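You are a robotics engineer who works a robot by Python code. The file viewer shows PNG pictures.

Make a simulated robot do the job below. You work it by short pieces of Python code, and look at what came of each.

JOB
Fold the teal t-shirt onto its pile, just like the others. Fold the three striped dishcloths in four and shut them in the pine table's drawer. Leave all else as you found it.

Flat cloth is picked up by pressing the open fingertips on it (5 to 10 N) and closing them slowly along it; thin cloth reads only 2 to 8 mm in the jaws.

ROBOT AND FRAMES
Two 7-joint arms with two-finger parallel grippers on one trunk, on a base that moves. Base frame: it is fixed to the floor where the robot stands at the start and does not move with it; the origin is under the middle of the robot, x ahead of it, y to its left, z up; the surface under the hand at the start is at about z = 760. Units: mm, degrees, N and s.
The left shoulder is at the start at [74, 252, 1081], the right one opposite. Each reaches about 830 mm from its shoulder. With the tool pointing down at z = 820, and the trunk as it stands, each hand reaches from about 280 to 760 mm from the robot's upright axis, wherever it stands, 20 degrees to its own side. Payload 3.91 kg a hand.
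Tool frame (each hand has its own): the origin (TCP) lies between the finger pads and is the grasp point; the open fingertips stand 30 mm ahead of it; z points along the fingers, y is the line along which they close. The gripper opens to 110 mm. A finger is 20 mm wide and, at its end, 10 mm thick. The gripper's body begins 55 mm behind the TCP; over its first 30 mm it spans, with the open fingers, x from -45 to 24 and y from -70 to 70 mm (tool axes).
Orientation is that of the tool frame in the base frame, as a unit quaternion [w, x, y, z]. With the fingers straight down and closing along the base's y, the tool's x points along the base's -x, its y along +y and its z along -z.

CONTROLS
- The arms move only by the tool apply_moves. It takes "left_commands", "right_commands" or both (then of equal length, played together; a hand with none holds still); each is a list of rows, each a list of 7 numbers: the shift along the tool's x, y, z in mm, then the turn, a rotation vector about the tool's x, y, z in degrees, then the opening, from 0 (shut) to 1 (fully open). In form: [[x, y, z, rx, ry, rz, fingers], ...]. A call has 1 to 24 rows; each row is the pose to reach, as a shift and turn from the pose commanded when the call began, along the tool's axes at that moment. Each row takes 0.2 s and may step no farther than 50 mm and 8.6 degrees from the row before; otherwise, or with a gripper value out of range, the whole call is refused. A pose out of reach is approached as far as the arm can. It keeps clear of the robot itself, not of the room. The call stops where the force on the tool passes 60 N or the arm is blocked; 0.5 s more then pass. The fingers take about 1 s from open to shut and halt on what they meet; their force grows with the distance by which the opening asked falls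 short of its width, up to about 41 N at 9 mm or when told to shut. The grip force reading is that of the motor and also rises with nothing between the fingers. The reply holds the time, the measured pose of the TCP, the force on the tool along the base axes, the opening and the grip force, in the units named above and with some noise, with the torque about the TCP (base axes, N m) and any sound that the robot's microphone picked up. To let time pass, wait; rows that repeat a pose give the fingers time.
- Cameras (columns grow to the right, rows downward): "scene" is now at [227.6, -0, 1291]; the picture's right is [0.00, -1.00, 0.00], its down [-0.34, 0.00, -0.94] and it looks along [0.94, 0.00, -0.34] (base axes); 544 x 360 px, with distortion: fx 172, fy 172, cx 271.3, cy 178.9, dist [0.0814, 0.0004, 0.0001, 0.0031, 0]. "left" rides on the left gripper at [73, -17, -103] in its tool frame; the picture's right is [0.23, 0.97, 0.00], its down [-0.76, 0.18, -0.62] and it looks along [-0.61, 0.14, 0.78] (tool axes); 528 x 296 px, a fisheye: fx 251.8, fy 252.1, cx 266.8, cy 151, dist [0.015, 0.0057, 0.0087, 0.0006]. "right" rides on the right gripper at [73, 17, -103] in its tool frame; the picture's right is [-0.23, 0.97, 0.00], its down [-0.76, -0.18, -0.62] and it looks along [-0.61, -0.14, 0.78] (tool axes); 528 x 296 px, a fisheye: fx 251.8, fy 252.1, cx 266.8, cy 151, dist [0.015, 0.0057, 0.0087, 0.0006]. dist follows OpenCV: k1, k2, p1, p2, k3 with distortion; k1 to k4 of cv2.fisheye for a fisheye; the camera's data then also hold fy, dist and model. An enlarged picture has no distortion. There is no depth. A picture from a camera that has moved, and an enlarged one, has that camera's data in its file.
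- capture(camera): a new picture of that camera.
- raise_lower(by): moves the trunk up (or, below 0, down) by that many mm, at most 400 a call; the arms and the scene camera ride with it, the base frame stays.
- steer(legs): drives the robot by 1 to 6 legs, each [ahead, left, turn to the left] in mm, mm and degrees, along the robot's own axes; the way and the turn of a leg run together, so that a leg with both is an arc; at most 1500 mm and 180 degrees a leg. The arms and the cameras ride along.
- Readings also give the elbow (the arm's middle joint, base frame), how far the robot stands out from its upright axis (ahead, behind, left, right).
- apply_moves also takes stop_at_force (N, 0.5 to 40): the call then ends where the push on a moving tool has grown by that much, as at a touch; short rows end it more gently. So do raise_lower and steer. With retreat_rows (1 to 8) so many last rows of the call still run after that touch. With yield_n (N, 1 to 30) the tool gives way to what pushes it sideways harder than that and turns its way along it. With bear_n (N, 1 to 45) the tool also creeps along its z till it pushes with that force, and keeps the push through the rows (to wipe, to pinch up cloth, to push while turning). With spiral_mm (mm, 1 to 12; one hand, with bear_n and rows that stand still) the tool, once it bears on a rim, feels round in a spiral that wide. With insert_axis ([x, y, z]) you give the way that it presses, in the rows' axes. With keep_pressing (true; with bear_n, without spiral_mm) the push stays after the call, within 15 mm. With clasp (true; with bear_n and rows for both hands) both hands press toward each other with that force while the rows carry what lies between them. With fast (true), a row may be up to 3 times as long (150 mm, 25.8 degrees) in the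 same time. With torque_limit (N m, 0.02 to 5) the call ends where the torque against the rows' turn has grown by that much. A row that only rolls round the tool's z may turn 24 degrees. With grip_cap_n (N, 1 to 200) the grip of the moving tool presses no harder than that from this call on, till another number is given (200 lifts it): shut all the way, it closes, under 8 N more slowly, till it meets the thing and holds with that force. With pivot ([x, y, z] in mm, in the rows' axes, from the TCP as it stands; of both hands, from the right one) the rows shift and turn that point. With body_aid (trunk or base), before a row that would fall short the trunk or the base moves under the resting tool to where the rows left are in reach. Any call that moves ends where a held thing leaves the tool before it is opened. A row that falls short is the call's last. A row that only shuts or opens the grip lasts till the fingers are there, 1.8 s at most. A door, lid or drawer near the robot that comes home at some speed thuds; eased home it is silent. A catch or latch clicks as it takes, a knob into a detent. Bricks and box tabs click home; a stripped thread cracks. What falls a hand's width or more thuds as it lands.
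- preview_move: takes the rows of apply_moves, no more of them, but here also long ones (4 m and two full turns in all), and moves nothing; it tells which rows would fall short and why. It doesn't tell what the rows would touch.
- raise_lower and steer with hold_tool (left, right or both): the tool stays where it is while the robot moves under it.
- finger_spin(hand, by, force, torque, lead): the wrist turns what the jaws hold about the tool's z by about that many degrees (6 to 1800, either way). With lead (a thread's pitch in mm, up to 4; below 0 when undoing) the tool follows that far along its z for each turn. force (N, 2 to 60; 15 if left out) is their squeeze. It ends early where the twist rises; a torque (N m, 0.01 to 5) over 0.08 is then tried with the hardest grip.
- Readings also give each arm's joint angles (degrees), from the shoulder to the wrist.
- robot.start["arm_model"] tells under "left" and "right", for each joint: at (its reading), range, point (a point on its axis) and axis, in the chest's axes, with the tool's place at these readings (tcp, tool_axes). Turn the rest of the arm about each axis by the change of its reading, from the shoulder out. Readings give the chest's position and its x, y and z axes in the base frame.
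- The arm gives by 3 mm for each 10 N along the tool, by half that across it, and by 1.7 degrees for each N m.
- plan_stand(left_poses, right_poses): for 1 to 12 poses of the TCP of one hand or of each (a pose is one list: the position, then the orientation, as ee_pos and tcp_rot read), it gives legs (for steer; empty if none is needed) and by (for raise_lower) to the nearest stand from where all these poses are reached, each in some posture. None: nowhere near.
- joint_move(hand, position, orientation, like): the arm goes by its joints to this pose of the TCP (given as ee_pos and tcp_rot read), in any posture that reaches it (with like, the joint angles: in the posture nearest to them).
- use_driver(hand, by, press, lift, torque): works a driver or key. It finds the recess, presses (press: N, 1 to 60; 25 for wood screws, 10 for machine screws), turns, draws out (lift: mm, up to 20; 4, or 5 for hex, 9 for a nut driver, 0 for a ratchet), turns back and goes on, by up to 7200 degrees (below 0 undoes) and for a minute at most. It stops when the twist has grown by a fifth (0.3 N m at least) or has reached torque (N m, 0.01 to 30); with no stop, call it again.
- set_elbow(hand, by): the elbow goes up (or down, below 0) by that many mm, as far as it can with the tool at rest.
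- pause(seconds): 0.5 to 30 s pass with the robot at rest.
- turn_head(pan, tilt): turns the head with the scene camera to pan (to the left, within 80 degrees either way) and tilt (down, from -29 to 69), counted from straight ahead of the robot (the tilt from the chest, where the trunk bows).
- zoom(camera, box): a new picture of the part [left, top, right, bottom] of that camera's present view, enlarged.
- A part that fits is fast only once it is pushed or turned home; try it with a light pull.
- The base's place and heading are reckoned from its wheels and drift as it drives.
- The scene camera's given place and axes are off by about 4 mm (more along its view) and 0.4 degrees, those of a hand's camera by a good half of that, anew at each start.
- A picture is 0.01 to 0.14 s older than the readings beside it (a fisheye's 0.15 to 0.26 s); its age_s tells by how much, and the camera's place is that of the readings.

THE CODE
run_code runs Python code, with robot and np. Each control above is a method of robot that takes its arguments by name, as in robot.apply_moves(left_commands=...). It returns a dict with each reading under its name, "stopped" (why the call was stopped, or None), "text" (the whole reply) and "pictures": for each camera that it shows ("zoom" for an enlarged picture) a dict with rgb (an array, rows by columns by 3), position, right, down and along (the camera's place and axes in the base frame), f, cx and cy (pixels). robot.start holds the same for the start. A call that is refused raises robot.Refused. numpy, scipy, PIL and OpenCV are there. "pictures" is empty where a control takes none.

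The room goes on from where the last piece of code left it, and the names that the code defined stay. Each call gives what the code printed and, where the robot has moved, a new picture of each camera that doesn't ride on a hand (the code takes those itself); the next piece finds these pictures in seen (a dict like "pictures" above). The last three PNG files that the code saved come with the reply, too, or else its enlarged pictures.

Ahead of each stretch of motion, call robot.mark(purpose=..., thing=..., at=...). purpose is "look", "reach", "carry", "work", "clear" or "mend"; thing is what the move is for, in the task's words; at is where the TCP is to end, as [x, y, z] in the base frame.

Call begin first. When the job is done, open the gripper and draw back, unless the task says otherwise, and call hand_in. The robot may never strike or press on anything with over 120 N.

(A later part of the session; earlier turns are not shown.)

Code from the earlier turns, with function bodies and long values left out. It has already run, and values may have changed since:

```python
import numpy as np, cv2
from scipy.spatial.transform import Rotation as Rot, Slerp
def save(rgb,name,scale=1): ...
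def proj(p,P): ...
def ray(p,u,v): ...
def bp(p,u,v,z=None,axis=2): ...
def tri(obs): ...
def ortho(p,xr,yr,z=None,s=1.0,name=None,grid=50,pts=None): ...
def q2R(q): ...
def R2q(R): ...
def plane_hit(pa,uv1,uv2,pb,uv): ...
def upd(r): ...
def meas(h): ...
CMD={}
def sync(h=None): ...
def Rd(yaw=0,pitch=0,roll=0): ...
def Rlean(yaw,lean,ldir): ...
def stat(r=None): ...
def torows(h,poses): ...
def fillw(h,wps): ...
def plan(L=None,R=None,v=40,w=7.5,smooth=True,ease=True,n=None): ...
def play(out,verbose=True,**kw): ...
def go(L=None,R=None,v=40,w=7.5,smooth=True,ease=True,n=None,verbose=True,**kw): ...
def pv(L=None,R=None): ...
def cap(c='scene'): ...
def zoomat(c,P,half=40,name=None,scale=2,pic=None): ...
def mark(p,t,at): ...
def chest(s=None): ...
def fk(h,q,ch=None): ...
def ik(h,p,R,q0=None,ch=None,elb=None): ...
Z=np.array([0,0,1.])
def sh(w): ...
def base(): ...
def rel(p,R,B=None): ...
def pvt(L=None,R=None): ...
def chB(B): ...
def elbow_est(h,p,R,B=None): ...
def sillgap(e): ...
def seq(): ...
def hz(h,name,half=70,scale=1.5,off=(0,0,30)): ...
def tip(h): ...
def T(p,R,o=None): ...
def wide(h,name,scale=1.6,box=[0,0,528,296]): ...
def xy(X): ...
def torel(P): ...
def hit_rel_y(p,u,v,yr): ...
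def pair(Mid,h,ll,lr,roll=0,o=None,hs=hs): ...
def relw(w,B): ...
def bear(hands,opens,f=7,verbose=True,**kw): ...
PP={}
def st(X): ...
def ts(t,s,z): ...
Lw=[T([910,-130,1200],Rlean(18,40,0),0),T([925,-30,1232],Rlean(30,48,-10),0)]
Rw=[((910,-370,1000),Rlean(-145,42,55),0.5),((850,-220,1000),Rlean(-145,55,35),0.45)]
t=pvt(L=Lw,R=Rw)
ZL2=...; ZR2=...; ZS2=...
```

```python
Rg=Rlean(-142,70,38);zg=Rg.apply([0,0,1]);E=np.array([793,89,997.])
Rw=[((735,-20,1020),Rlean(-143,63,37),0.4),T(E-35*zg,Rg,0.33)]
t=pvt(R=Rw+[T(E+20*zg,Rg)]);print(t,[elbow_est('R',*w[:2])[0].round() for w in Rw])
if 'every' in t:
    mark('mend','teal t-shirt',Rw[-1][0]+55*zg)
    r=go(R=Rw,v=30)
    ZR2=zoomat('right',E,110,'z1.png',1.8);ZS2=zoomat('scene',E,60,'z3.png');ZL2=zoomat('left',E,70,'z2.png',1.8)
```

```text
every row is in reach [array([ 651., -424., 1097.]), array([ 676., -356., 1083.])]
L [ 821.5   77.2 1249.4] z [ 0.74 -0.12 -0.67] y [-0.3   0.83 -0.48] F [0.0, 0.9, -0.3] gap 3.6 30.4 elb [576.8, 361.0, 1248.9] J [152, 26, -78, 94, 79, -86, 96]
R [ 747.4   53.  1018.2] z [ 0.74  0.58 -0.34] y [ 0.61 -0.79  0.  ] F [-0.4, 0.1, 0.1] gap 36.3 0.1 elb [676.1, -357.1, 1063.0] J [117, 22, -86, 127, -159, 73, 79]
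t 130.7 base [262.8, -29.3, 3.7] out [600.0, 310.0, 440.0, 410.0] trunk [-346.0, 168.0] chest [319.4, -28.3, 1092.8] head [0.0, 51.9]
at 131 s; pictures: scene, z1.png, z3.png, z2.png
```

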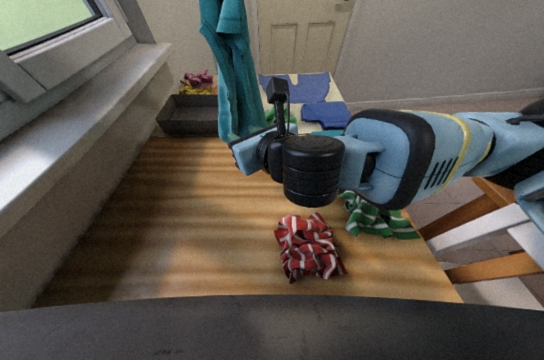

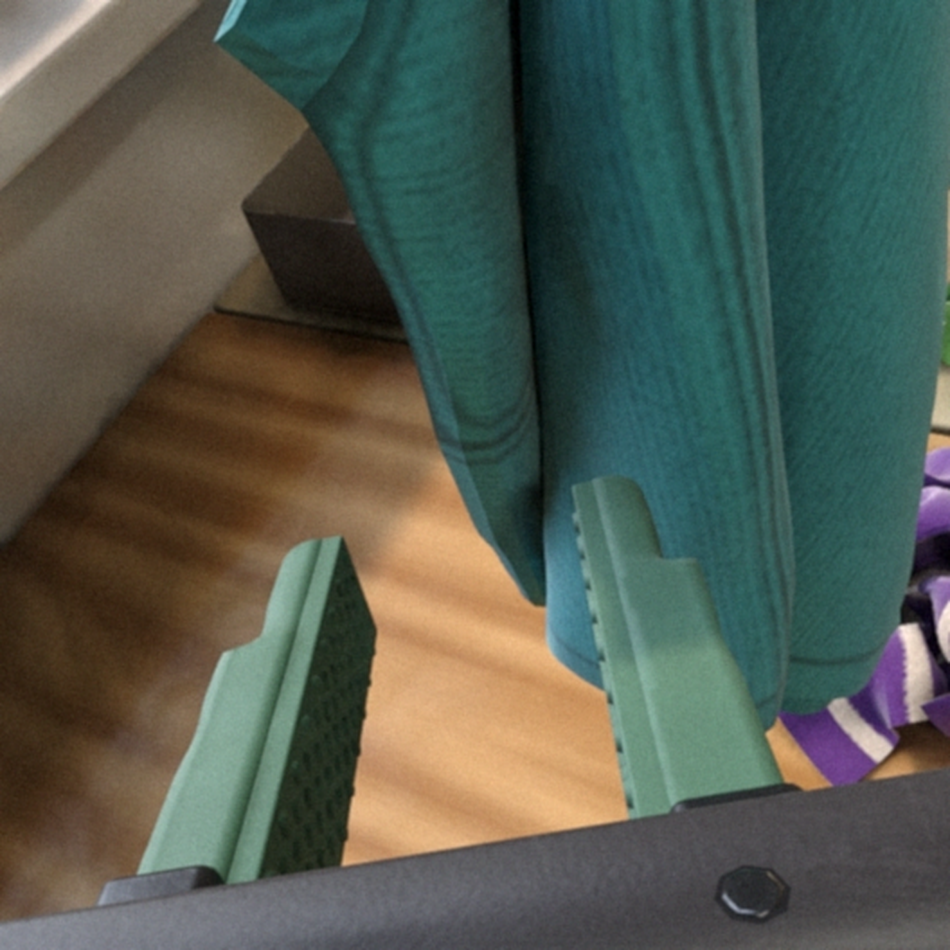

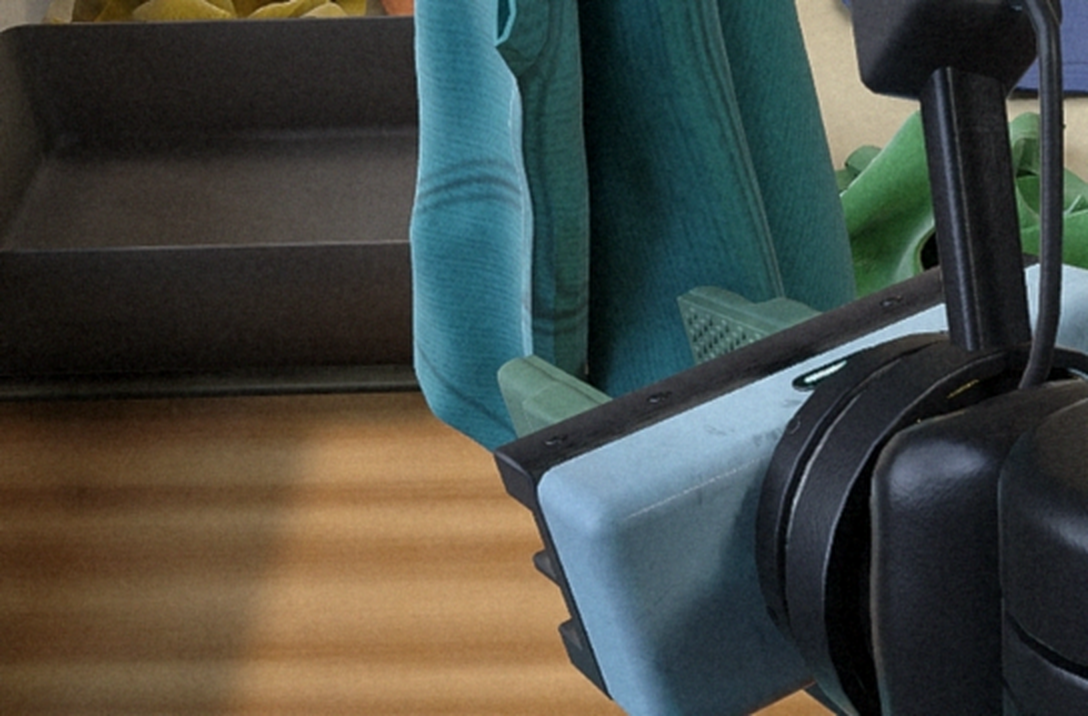

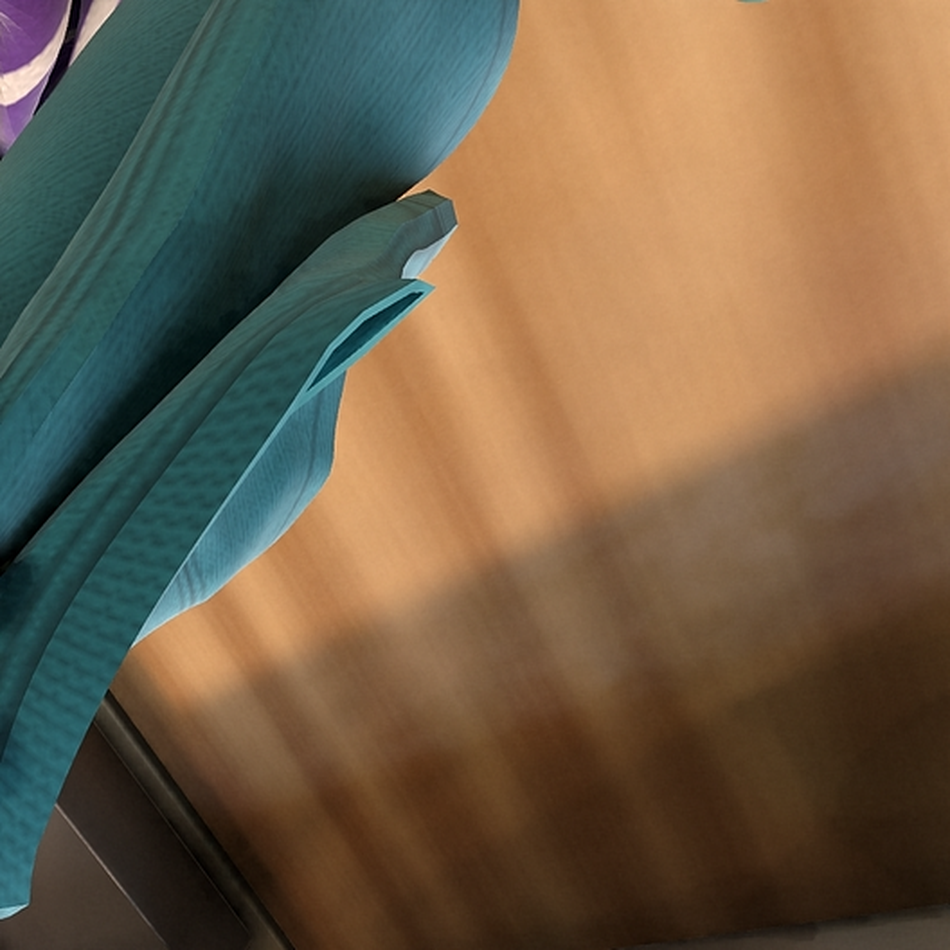

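```python
X,e=tri([(ZR2,443/1.8,450/1.8),(ZS2,530/2,318/2)]);p,R=CMD['R'];print(X.round(),e,R.inv().apply(X-tip('R')).round(1))
X2=plane_hit(ZS2,(527/2,250/2),(533/2,350/2),ZR2,(468/1.8,505/1.8));print(X2.round(),R.inv().apply(X2-tip('R')).round(1))
d=R.inv().apply(X2-tip('R'))
if abs(d[1])<14 and 20<d[2]<65:
    tgt=tip('R')+R.apply([d[0]*0.5,d[1]+1,d[2]+19])
    r=go(R=[T(tgt,R,0.3)],v=20,verbose=False)
    p=CMD['R'][0]
    r=play({'R':[(p,R,0.15),(p,R,0),(p,R,0)]})
    ZR2=zoomat('right',E,110,'z1.png',1.8);ZL2=zoomat('left',E,70,'z2.png',1.8)
```

```text
[ 786.   87. 1013.] [0.3, 0.3] [13.1 -3.  23.1]
[791.  91. 993.] [-3.7 -2.7 35.4]
L [ 821.6   77.5 1249. ] z [ 0.74 -0.12 -0.67] y [-0.3   0.83 -0.48] F [0.3, 1.0, -0.3] gap 3.6 30.9 elb [576.8, 361.0, 1248.9] J [152, 26, -78, 94, 79, -86, 96]
R [786.1  85.2 997.7] z [ 0.74  0.58 -0.34] y [ 0.61 -0.79  0.  ] F [-0.1, 0.3, -0.1] gap 1.8 41.0 elb [680.1, -329.9, 1047.1] J [114, 17, -87, 116, -161, 67, 77]
t 133.9 base [262.8, -29.3, 3.7] out [600.0, 310.0, 440.0, 380.0] trunk [-346.0, 168.0] chest [319.4, -28.3, 1092.7] head [0.0, 51.9]
at 135 s; pictures: scene, z1.png, z2.png
```

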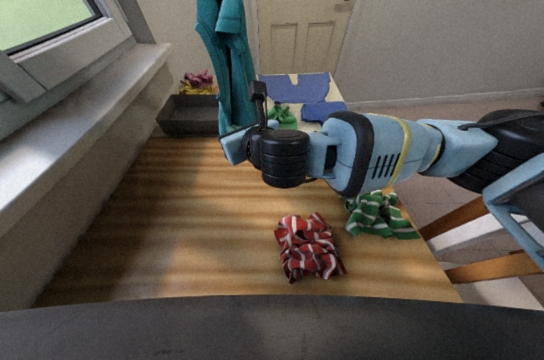

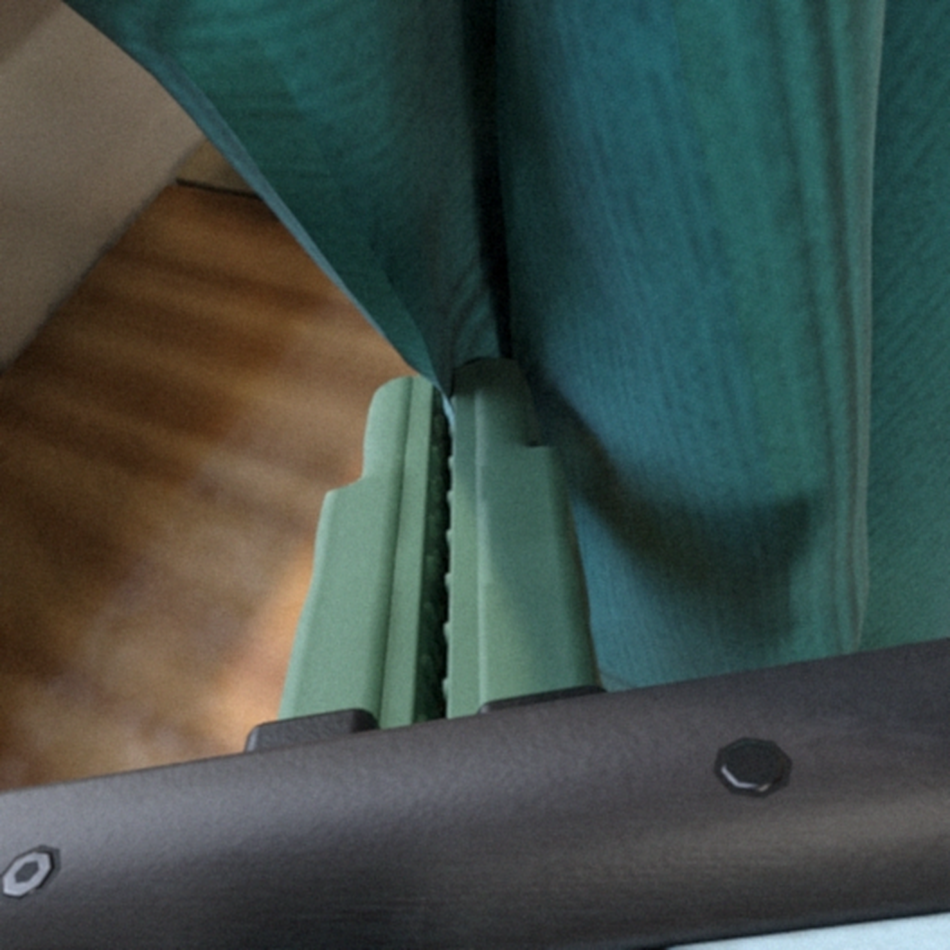

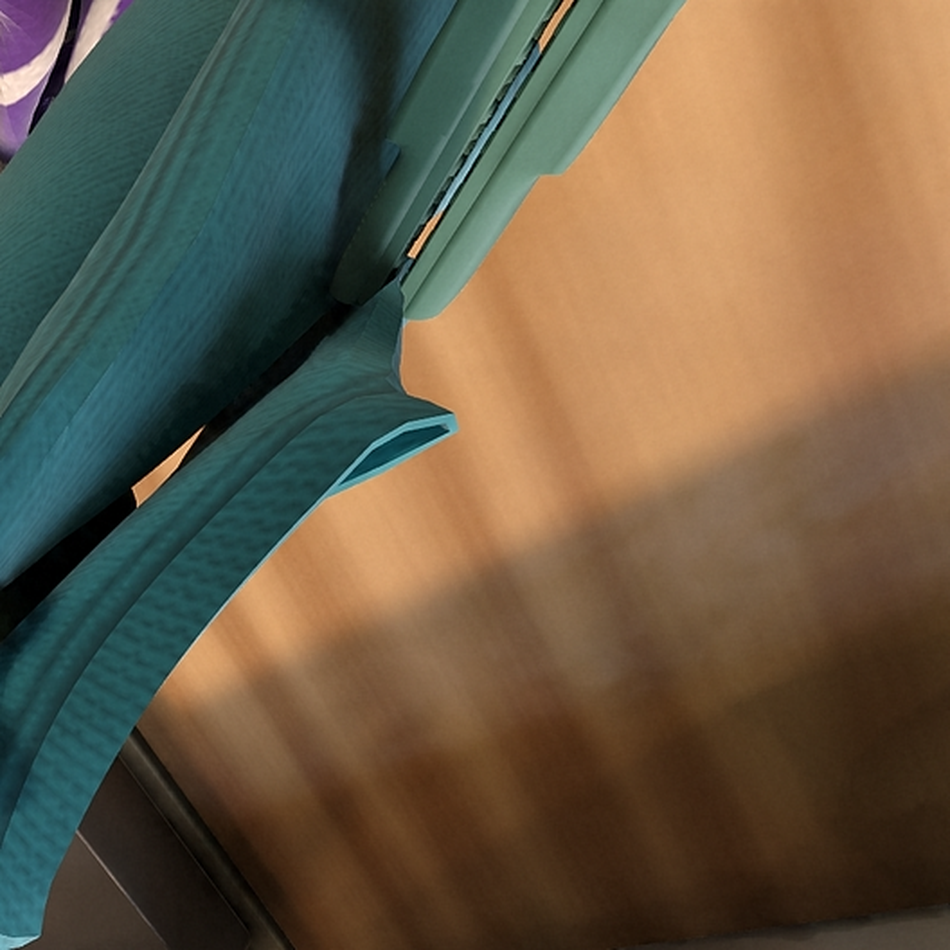

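```python
print(tip('L'),tip('R'))
Lw=[T([870,120,1218],Rlean(-10,48,-5),0),T([905,175,1202],Rlean(-50,50,0),0),T([925,212,1190],Rlean(-86,52,4),0)]
Rw=[T([815,20,1030],Rlean(-130,66,32),0),T([875,-35,1110],Rlean(-108,58,16),0),T([944,-53,1190],Rlean(-86,52,4),0)]
t=pvt(L=Lw,R=Rw);print(t,[elbow_est('L',*w[:2])[0].round() for w in Lw])
if 'every' in t:
    mark('mend','teal t-shirt',Rw[-1][0])
    r=go(L=Lw,R=Rw,v=30,w=7)
    ZS2=zoomat('scene',(930,80,1000),140,'z3.png');W1=wide('L','z1.png');W2=wide('R','z2.png')
```

```text
[ 841.29488474   74.74038612 1231.2398085 ] [805.84267277 101.2107694  988.61408782]
every row is in reach [array([ 577.,  378., 1233.]), array([ 569.,  401., 1221.]), array([ 565.,  414., 1211.])]
L [ 904.   209.4 1206.8] z [ 0.78  0.06 -0.62] y [0.62 0.05 0.79] F [-0.1, -0.8, 0.2] gap 3.3 30.2 elb [557.0, 414.0, 1226.9] J [151, 36, -91, 89, 72, -76, -34]
R [ 922.5  -54.5 1206.8] z [ 0.79  0.06 -0.62] y [0.61 0.05 0.79] F [0.3, 3.0, 0.2] gap 1.8 41.1 elb [631.2, -331.9, 1258.0] J [153, 17, -95, 79, -106, 75, -25]
t 138.8 base [262.8, -29.3, 3.7] out [690.0, 310.0, 490.0, 390.0] trunk [-346.0, 168.0] chest [319.5, -28.3, 1093.7] head [0.0, 51.9]
at 142 s; pictures: scene, z3.png, z1.png, z2.png
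```

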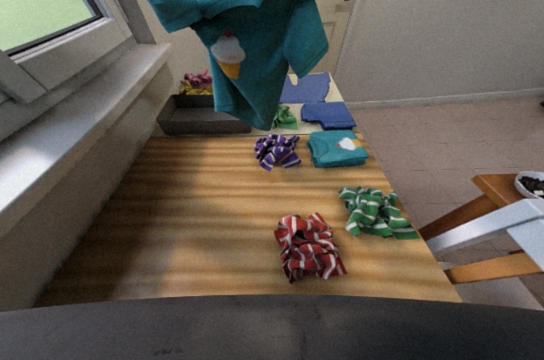

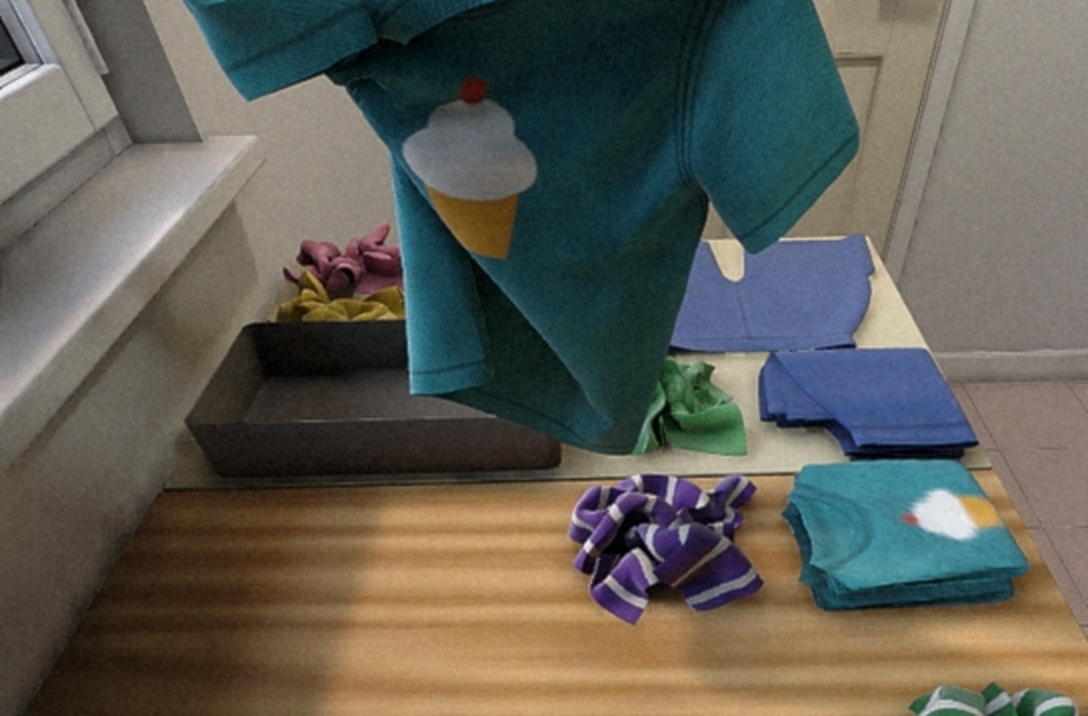

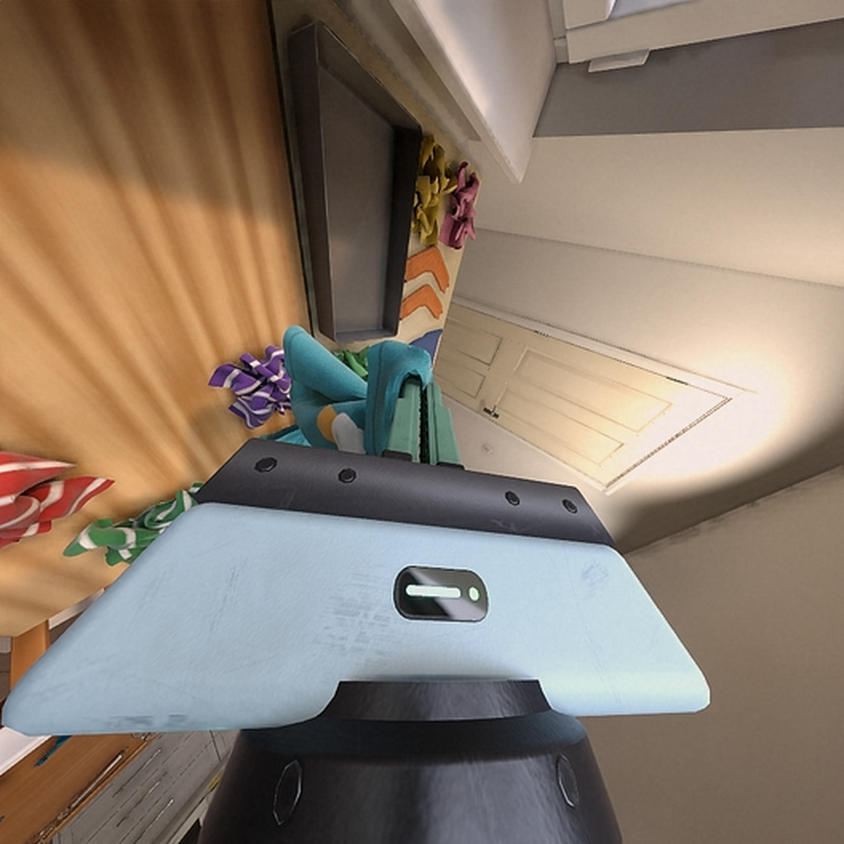

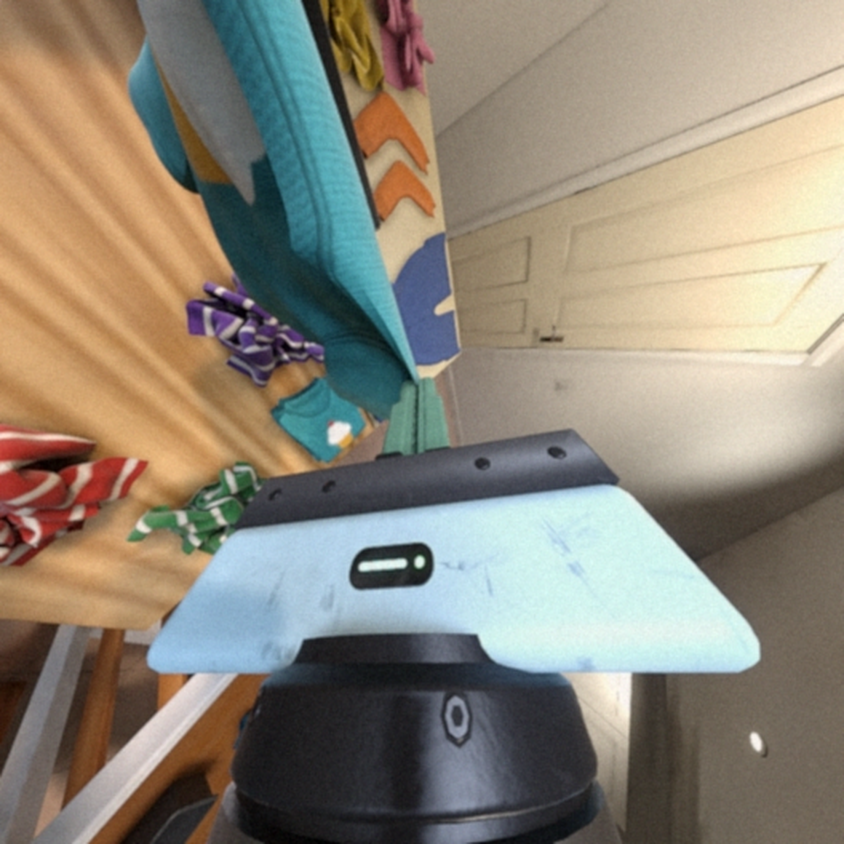

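```python
b,hb=base();B5=(215,-110,22)
T2=Rot.from_euler('z',-(hb+B5[2])/2,degrees=True).apply(np.array([B5[0],B5[1],0])-b)
mark('mend','teal t-shirt',[930,90,1160])
r=upd(robot.steer(legs=[[float(T2[0]),float(T2[1]),B5[2]-hb]]));sync()
hd=22;a=np.array([np.cos(np.radians(hd)),np.sin(np.radians(hd)),0]);n=np.array([-a[1],a[0],0])
N=np.array([520,80,0.]);print(tip('L'),tip('R'))
def two(Mid,hs,lean,h=None,o=0,il=0,ir=0):
    h=hd if h is None else h;nn_=np.array([-np.sin(np.radians(h)),np.cos(np.radians(h)),0]);aa=np.array([nn_[1],-nn_[0],0])
    R=Rlean(h-90,lean,h)
    return T(Mid+hs*nn_,R*Rot.from_euler('y',il,degrees=True),o),T(Mid-hs*nn_,R*Rot.from_euler('y',ir,degrees=True),o)
w=two(N+(66+345)*a+1140*Z,130,52)
t=pvt(L=[w[0]],R=[w[1]]);print(t)
if 'every' in t:
    r=go(L=[w[0]],R=[w[1]],v=25)
    ZS2=zoomat('scene',(900,235,1020),130,'z3.png');hz('L','z1.png',130)
```

```text
[ 767.79715365  327.56415385 1189.56916047] [ 868.48226924   82.15041244 1189.81147823]
every row is in reach
L [ 832.1  345.9 1157. ] z [ 0.73  0.29 -0.61] y [0.57 0.23 0.79] F [0.3, -0.4, 0.0] gap 3.3 30.6 elb [407.2, 376.9, 1198.0] J [143, 28, -93, 71, 69, -65, -41]
R [ 929.2  105.4 1157. ] z [ 0.73  0.3  -0.62] y [0.57 0.23 0.79] F [-0.7, 1.7, 0.4] gap 1.8 40.7 elb [669.8, -228.8, 1215.1] J [144, 9, -97, 59, -109, 66, -34]
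t 146.0 base [215.2, -111.8, 21.6] out [780.0, 310.0, 450.0, 350.0] trunk [-347.0, 167.0] chest [267.5, -91.0, 1093.7] head [0.0, 51.9]
at 148 s; pictures: scene, z3.png, z1.png
```

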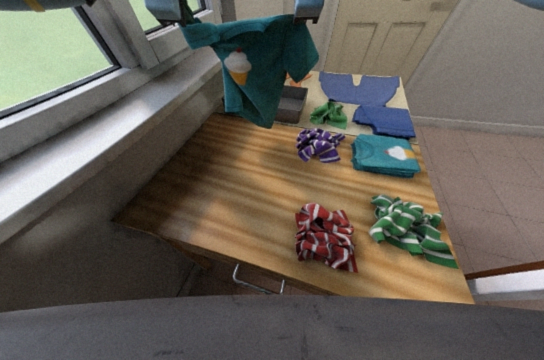

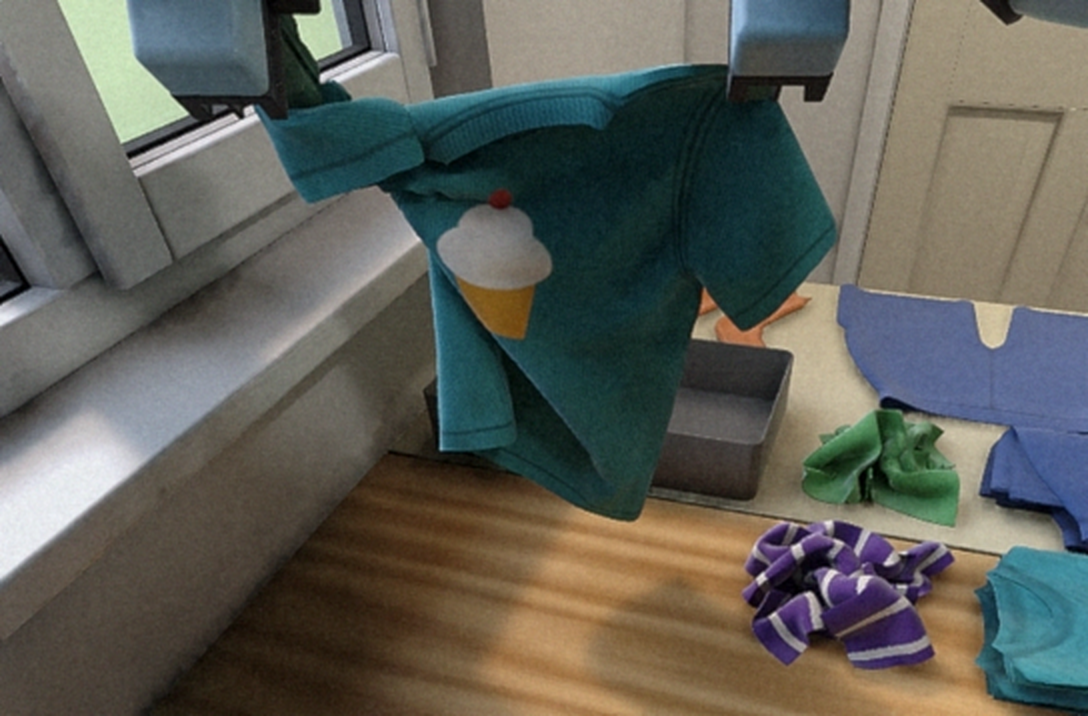

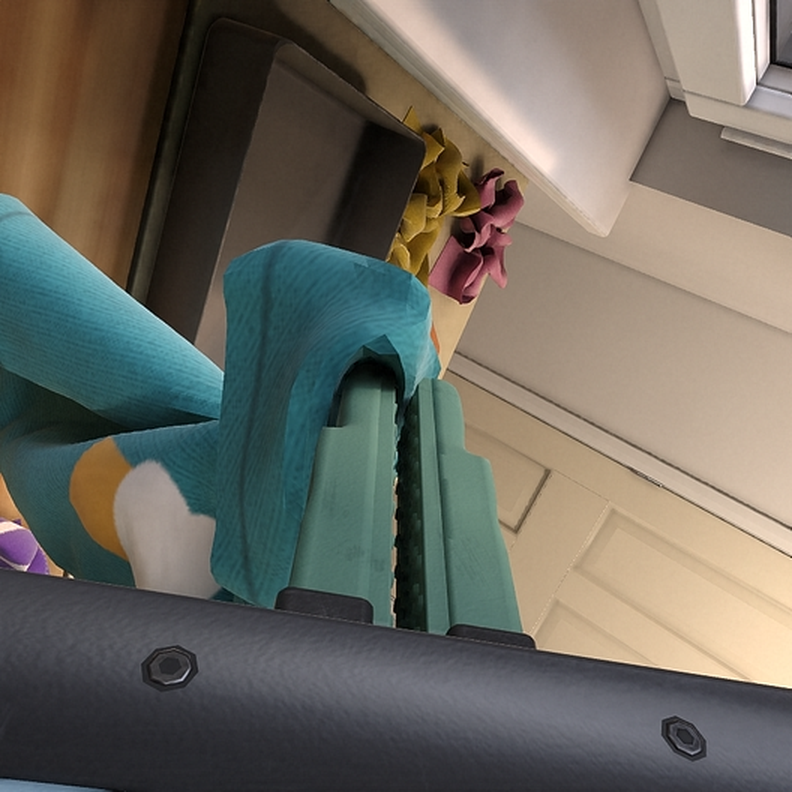

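```python
RRh=Rlean(-68,45,22)*Rot.from_euler('y',-0,degrees=True)
print(RRh.apply([0,0,1]),(RRh*Rot.from_euler('y',20,degrees=True)).apply([0,0,1]))
RRh=RRh*Rot.from_euler('y',-15,degrees=True)
Lw=[T([850,290,1070],Rlean(-62,52,5),0),T([860,200,1010],Rlean(-55,55,-20),0)]
Rw=[T([925,90,1185],Rlean(-68,48,22),0),T([905,70,1225],RRh,0)]
Lw2=[T([820,235,1000],Rlean(-50,60,-30),0.4),T([780,260,1000],Rlean(-45,65,-40),0.4)]
t=pvt(L=Lw+Lw2,R=Rw);print(t,[elbow_est('L',*w[:2])[0].round() for w in Lw+Lw2])
```

```text
[ 0.65561799  0.26488686 -0.70710678] [ 0.48795639  0.56602778 -0.66446302]
every row is in reach [array([ 404.,  398., 1147.]), array([ 417.,  393., 1111.]), array([ 368.,  432., 1097.]), array([ 330.,  453., 1088.])]
at 148 s; pictures: scene
```

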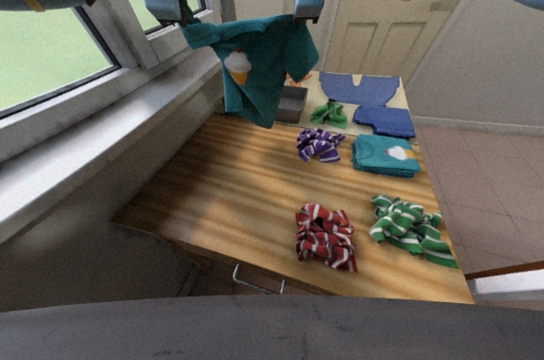

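```python
RRh=Rlean(-68,42,22)*Rot.from_euler('y',-30,degrees=True)
Lw=[T([850,265,1075],Rlean(-62,52,5),0),T([875,150,1010],Rlean(-55,55,-20),0)]
Rw=[T([925,70,1185],Rlean(-68,47,22)*Rot.from_euler('y',-12,degrees=True),0),T([915,30,1222],RRh,0)]
Lw2=[T([835,215,1005],Rlean(-50,62,-35),0.4)]
t=pvt(L=Lw+Lw2,R=Rw);print(t,[elbow_est('L',*w[:2])[0].round() for w in Lw+Lw2])
if 'every' in t:
    mark('mend','teal t-shirt',Lw2[-1][0])
    r=go(L=Lw,R=Rw,v=30,verbose=False)
    p,R=CMD['L'];r=play({'L':[(p,R,0.2),(p,R,0.4)]},verbose=False)
    r=go(L=Lw2,v=25)
    robot.pause(seconds=1)
    ZS2=zoomat('scene',(900,60,1020),100,'z3.png');W1=wide('L','z1.png');W2=wide('R','z2.png')
```

```text
every row is in reach [array([ 413.,  390., 1150.]), array([ 444.,  365., 1111.]), array([ 386.,  420., 1096.])]
L [ 814.9  228.7 1018.2] z [ 0.73 -0.5  -0.47] y [0.65 0.72 0.23] F [-0.4, 0.2, 0.2] gap 44.4 0.0 elb [387.0, 418.1, 1057.0] J [113, 37, -75, 83, 98, -39, -32]
R [ 895.    36.5 1239.2] z [ 0.72 -0.25 -0.64] y [0.69 0.28 0.67] F [0.6, 1.0, 1.0] gap 1.8 40.9 elb [617.8, -173.9, 1264.0] J [154, -2, -104, 41, -105, 96, -43]
t 153.2 base [215.2, -111.8, 21.6] out [720.0, 310.0, 500.0, 310.0] trunk [-347.0, 167.0] chest [267.4, -91.1, 1094.7] head [0.0, 51.9]
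at 155 s; pictures: scene, z3.png, z1.png, z2.png
```

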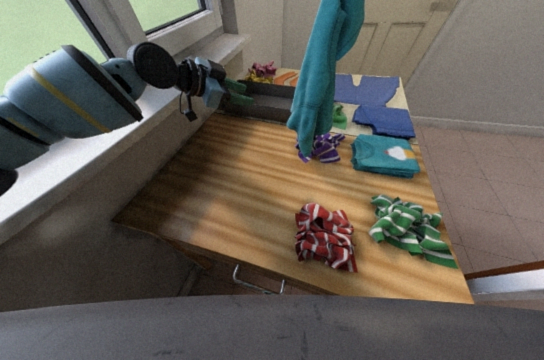

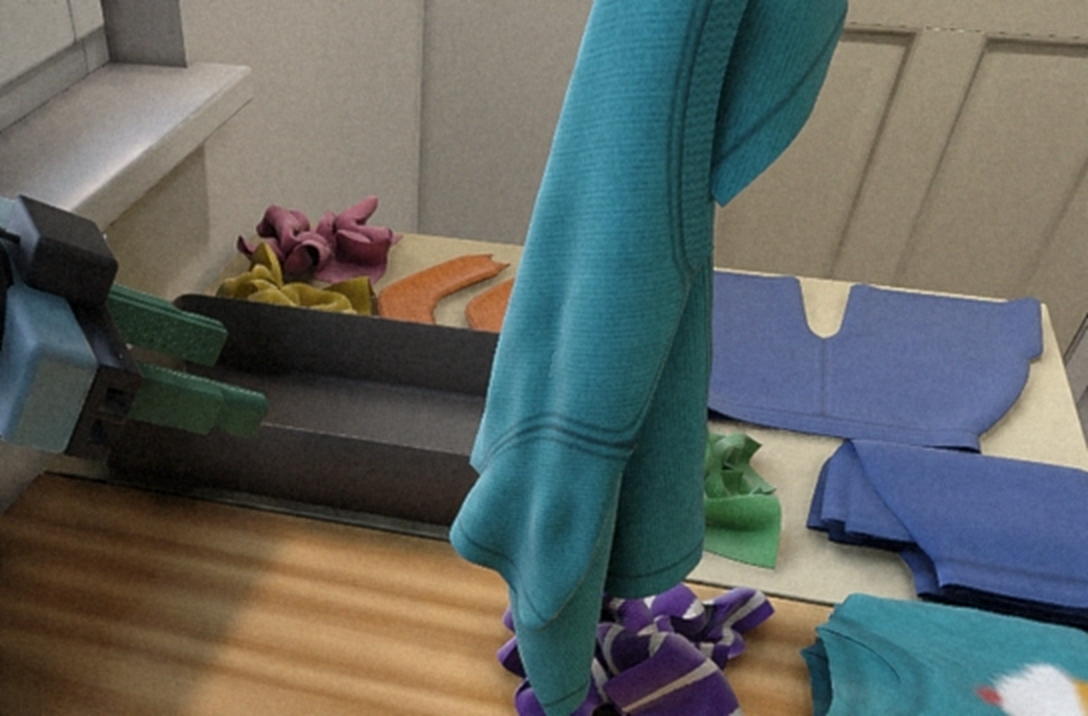

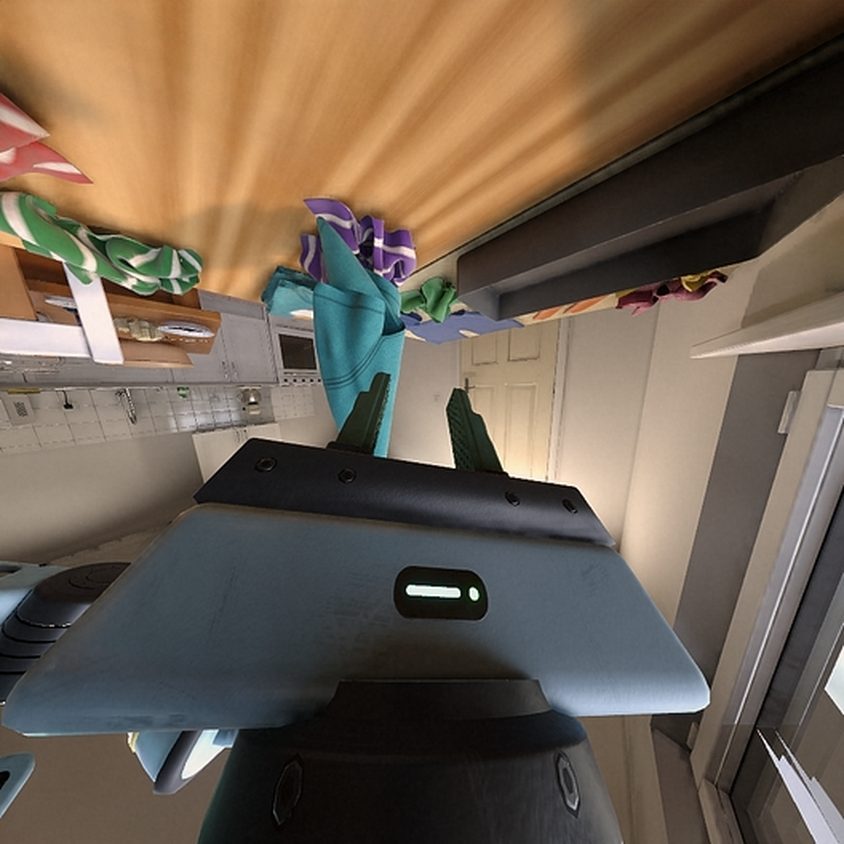

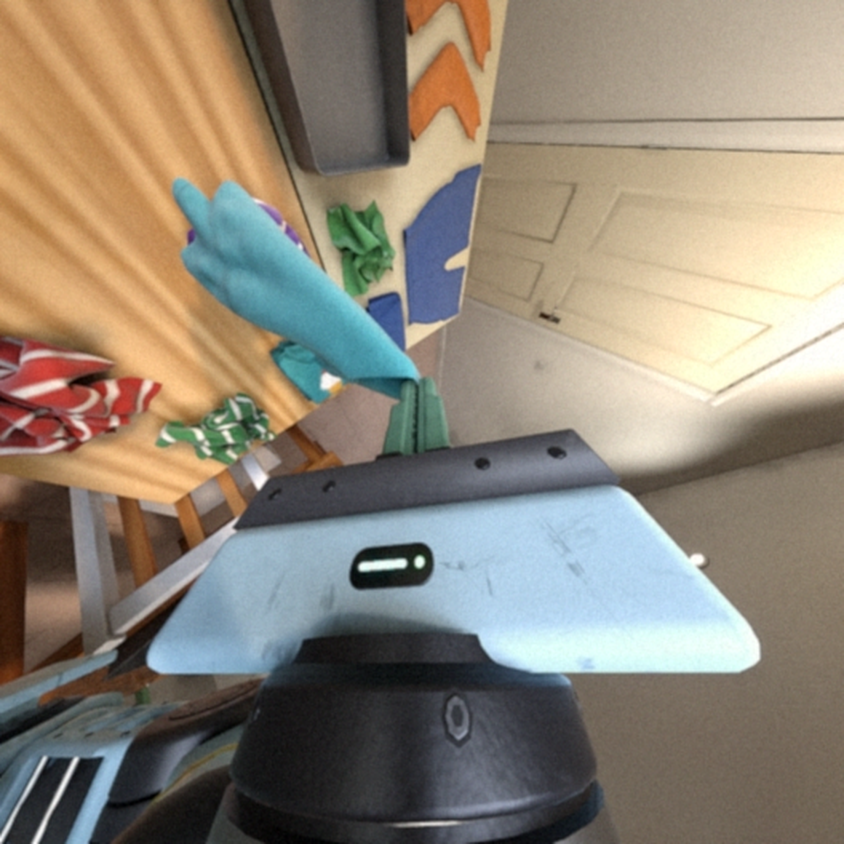

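```python
Rw=[T([885,55,1228],Rlean(-135,42,10),0)]
Lw=[T([790,170,1000],Rlean(-25,65,-20),0.38),T([770,95,1000],Rlean(-2,68,-2),0.35)]
t=pvt(L=Lw,R=Rw);print(t,[elbow_est('L',*w[:2])[0].round() for w in Lw])
if 'every' in t:
    mark('mend','teal t-shirt',Lw[-1][0])
    r=go(L=Lw,R=Rw,v=25,w=6)
    ZS2=zoomat('scene',(860,60,1000),75,'z3.png');ZL2=zoomat('left',(860,60,980),130,'z1.png',1.8);ZR2=zoomat('right',(860,60,980),100,'z2.png',1.8)
```

```text
every row is in reach [array([ 368.,  432., 1088.]), array([ 434.,  378., 1083.])]
L [ 744.9   95.1 1010.2] z [ 0.93 -0.03 -0.37] y [0.04 1.   0.  ] F [-0.5, 1.3, 0.5] gap 38.4 0.0 elb [430.7, 370.3, 1013.3] J [106, 25, -75, 118, 20, -74, 67]
R [ 867.5   51.4 1247.7] z [ 0.66  0.12 -0.74] y [ 0.56 -0.73  0.38] F [0.2, 1.2, 0.4] gap 1.8 41.7 elb [644.0, -236.1, 1267.3] J [154, 9, -90, 57, -100, 90, 23]
t 157.6 base [215.2, -111.8, 21.6] out [700.0, 310.0, 430.0, 340.0] trunk [-347.0, 167.0] chest [267.4, -91.0, 1094.5] head [0.0, 51.9]
at 158 s; pictures: scene, z3.png, z1.png, z2.png
```

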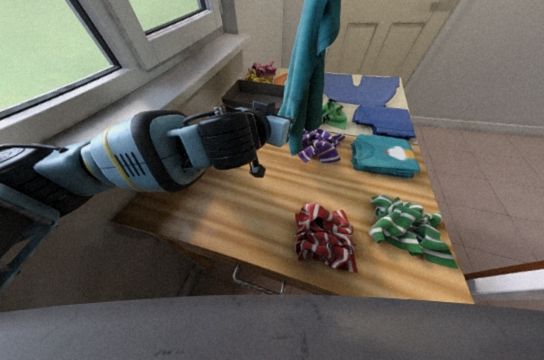

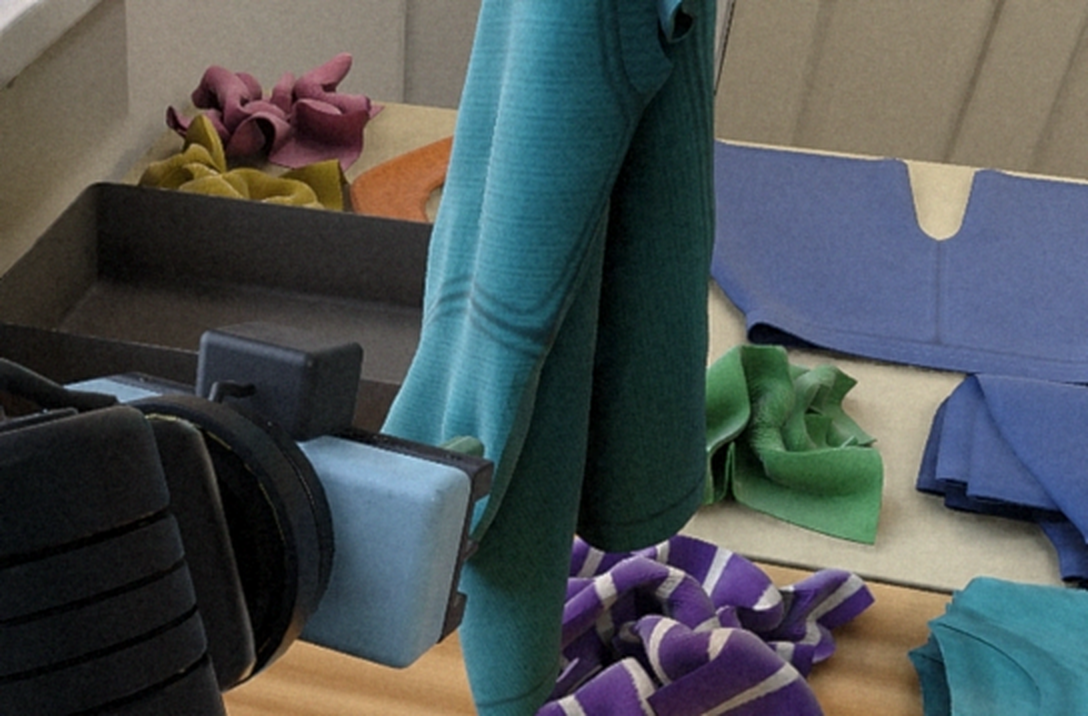

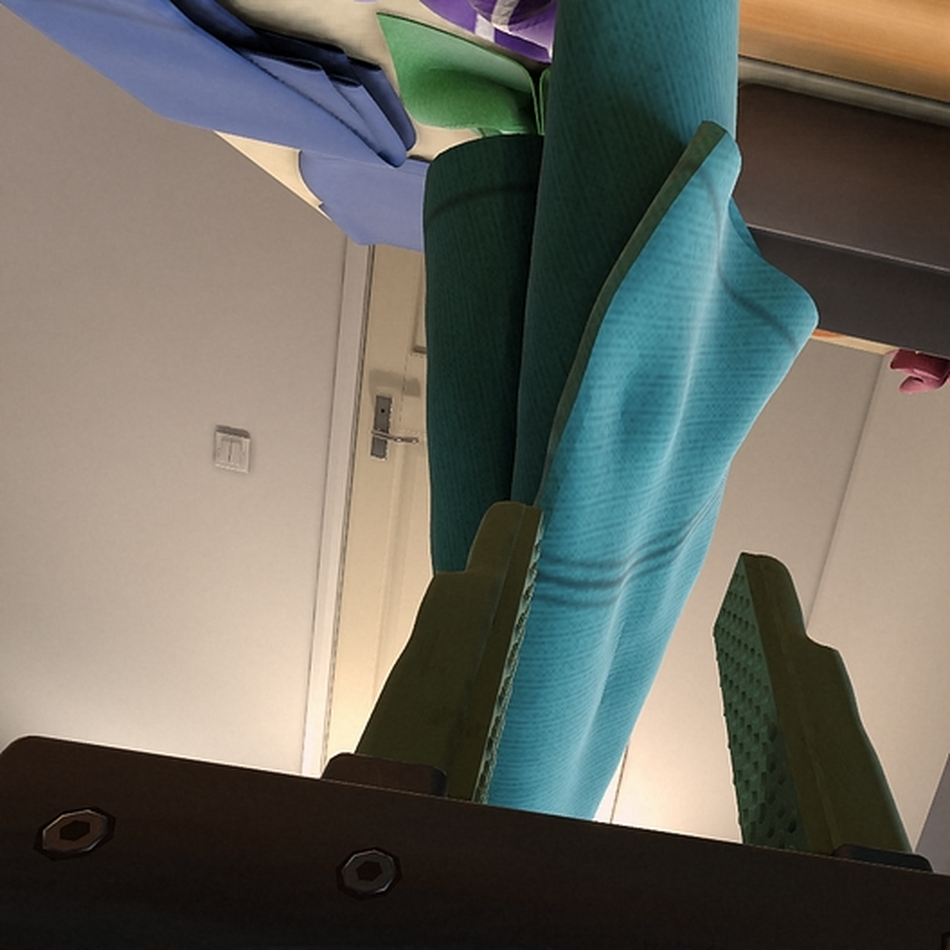

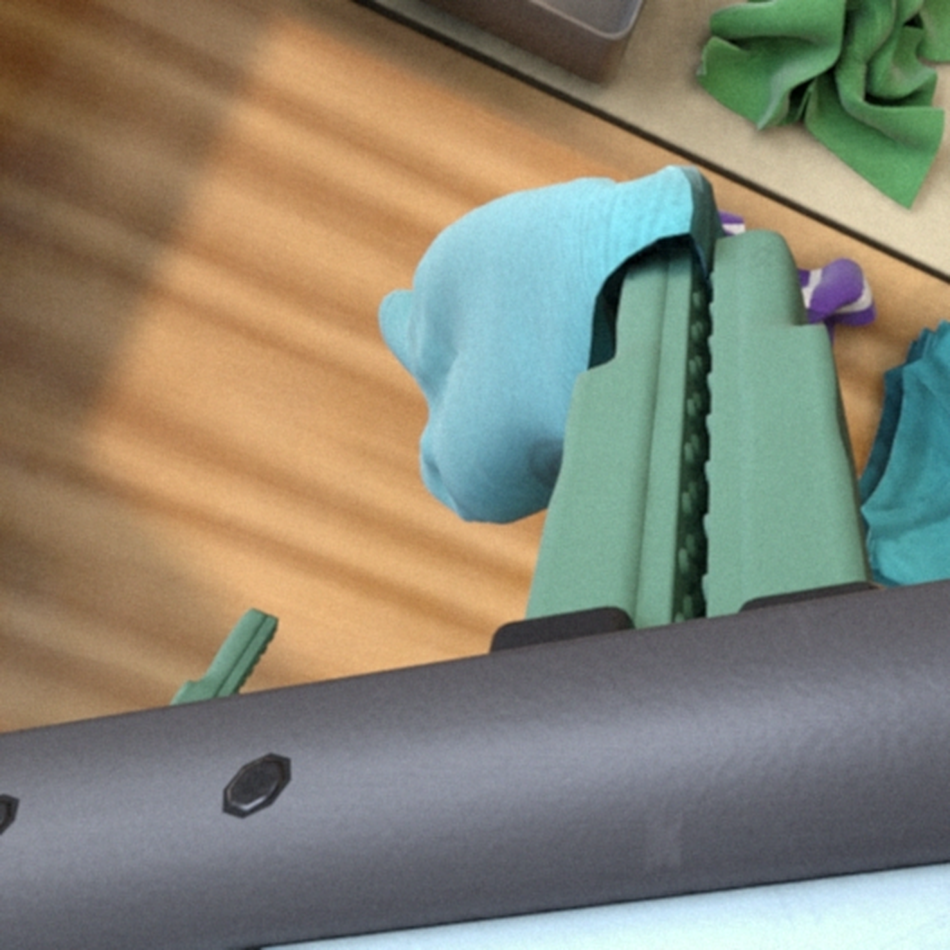

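```python
for uv in ((545,352),(535,400),(520,450)):
    print('edge',plane_hit(ZL2,(590/1.8,330/1.8),(540/1.8,500/1.8),ZS2,(uv[0]/2,uv[1]/2)).round())
print('seam mid',tri([(ZS2,472/2,305/2),(ZL2,630/1.8,585/1.8)]))
print('seam mid2',tri([(ZS2,505/2,330/2),(ZL2,580/1.8,590/1.8)]))
print('seam left',tri([(ZS2,432/2,312/2),(ZL2,700/1.8,520/1.8)]))
print('cuff',tri([(ZS2,470/2,545/2),(ZL2,710/1.8,125/1.8)]))
print('body fold',plane_hit(ZL2,(545/1.8,140/1.8),(513/1.8,495/1.8),ZS2,(590/2,430/2)).round())
print(tip('L'),tip('R'))
```

```text
edge [884.  66. 985.]
edge [888.  68. 962.]
edge [884.  71. 941.]
seam mid (array([ 853.27487248,   94.28465492, 1014.93278169]), [5.8, 5.8])
seam mid2 (array([ 838.19876158,   77.94602276, 1016.82286279]), [6.6, 6.6])
seam left (array([885.10240305, 117.83362742, 991.94394726]), [4.3, 4.3])
cuff (array([923.07050292,  98.4152313 , 858.93775392]), [0.1, 0.1])
body fold [910.  48. 940.]
[ 770.   95. 1000.] [ 885.   55. 1228.]
at 158 s; pictures: none, as the robot has not moved
```

```python
for uv in ((490,520),(545,505),(425,470),(385,310)):
    print(uv,[bp(ZR2,uv[0]/1.8,uv[1]/1.8,z).round()[:2].tolist() for z in (1080,1020,960,900)])
print('finger in R cam',bp(ZR2,265/1.8,612/1.8,1005).round(),'told left finger',(tip('L')+CMD['L'][1].apply([-7,24,3])).round())
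print('finger in scene',proj(ZS2,tip('L')+CMD['L'][1].apply([-8,-24,3]))*2)
for x in (820,835,850,865,880):
    o,d=ray(ZS2,545/2,352/2);A=o+d*(x-o[0])/d[0];o,d=ray(ZL2,520/1.8,585/1.8);B=o+d*(x-o[0])/d[0];print(x,A.round(),B.round())
```

```text
(490, 520) [[839.0, 67.0], [838.0, 65.0], [836.0, 63.0], [835.0, 61.0]]
(545, 505) [[850.0, 55.0], [851.0, 51.0], [851.0, 46.0], [852.0, 42.0]]
(425, 470) [[844.0, 89.0], [844.0, 92.0], [843.0, 94.0], [842.0, 97.0]]
(385, 310) [[879.0, 119.0], [885.0, 128.0], [892.0, 136.0], [899.0, 145.0]]
finger in R cam [ 777.  117. 1005.] told left finger [ 776.  119. 1005.]
finger in scene [448.26808856 446.51948221]
820 [ 820.   52. 1020.] [ 820.   68. 1018.]
835 [ 835.   56. 1012.] [ 835.   66. 1021.]
850 [ 850.   59. 1003.] [ 850.   65. 1023.]
865 [865.  62. 995.] [ 865.   64. 1026.]
880 [880.  65. 987.] [ 880.   63. 1029.]
at 158 s; pictures: none, as the robot has not moved
```

```python
Rw=[T([872,75,1255],Rlean(-160,43,10),0),T([862,85,1262],Rlean(-190,43,12),0)]
Lw=[T([745,85,1030],Rlean(5,68,5),0.35)]
t=pvt(L=Lw,R=Rw);print(t,[elbow_est('L',*w[:2])[0].round() for w in Lw])
if 'every' in t:
    mark('mend','teal t-shirt',Lw[-1][0])
    r=go(L=Lw,R=Rw,v=25,w=6)
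    robot.pause(seconds=0.6)
    ZS2=zoomat('scene',(840,80,1040),70,'z3.png');ZL2=zoomat('left',(840,80,1010),130,'z1.png',1.8);ZR2=zoomat('right',(840,80,1010),100,'z2.png',1.8)
```

```text
every row is in reach [array([ 450.,  359., 1100.])]
L [ 719.9   82.5 1040.4] z [ 0.92  0.08 -0.37] y [-0.09  1.   -0.  ] F [-0.1, 0.7, 0.3] gap 38.4 0.0 elb [451.9, 350.0, 1030.1] J [109, 20, -74, 121, 20, -89, 72]
R [ 844.    81.2 1281.7] z [ 0.67  0.14 -0.73] y [-0.07 -0.96 -0.25] F [0.2, 0.9, 0.3] gap 1.8 41.0 elb [623.1, -202.0, 1277.0] J [156, 2, -86, 49, -102, 92, 75]
t 160.7 base [215.2, -111.8, 21.6] out [690.0, 310.0, 400.0, 310.0] trunk [-347.0, 167.0] chest [267.4, -91.1, 1094.2] head [0.0, 51.9]
at 161 s; pictures: scene, z3.png, z1.png, z2.png
```

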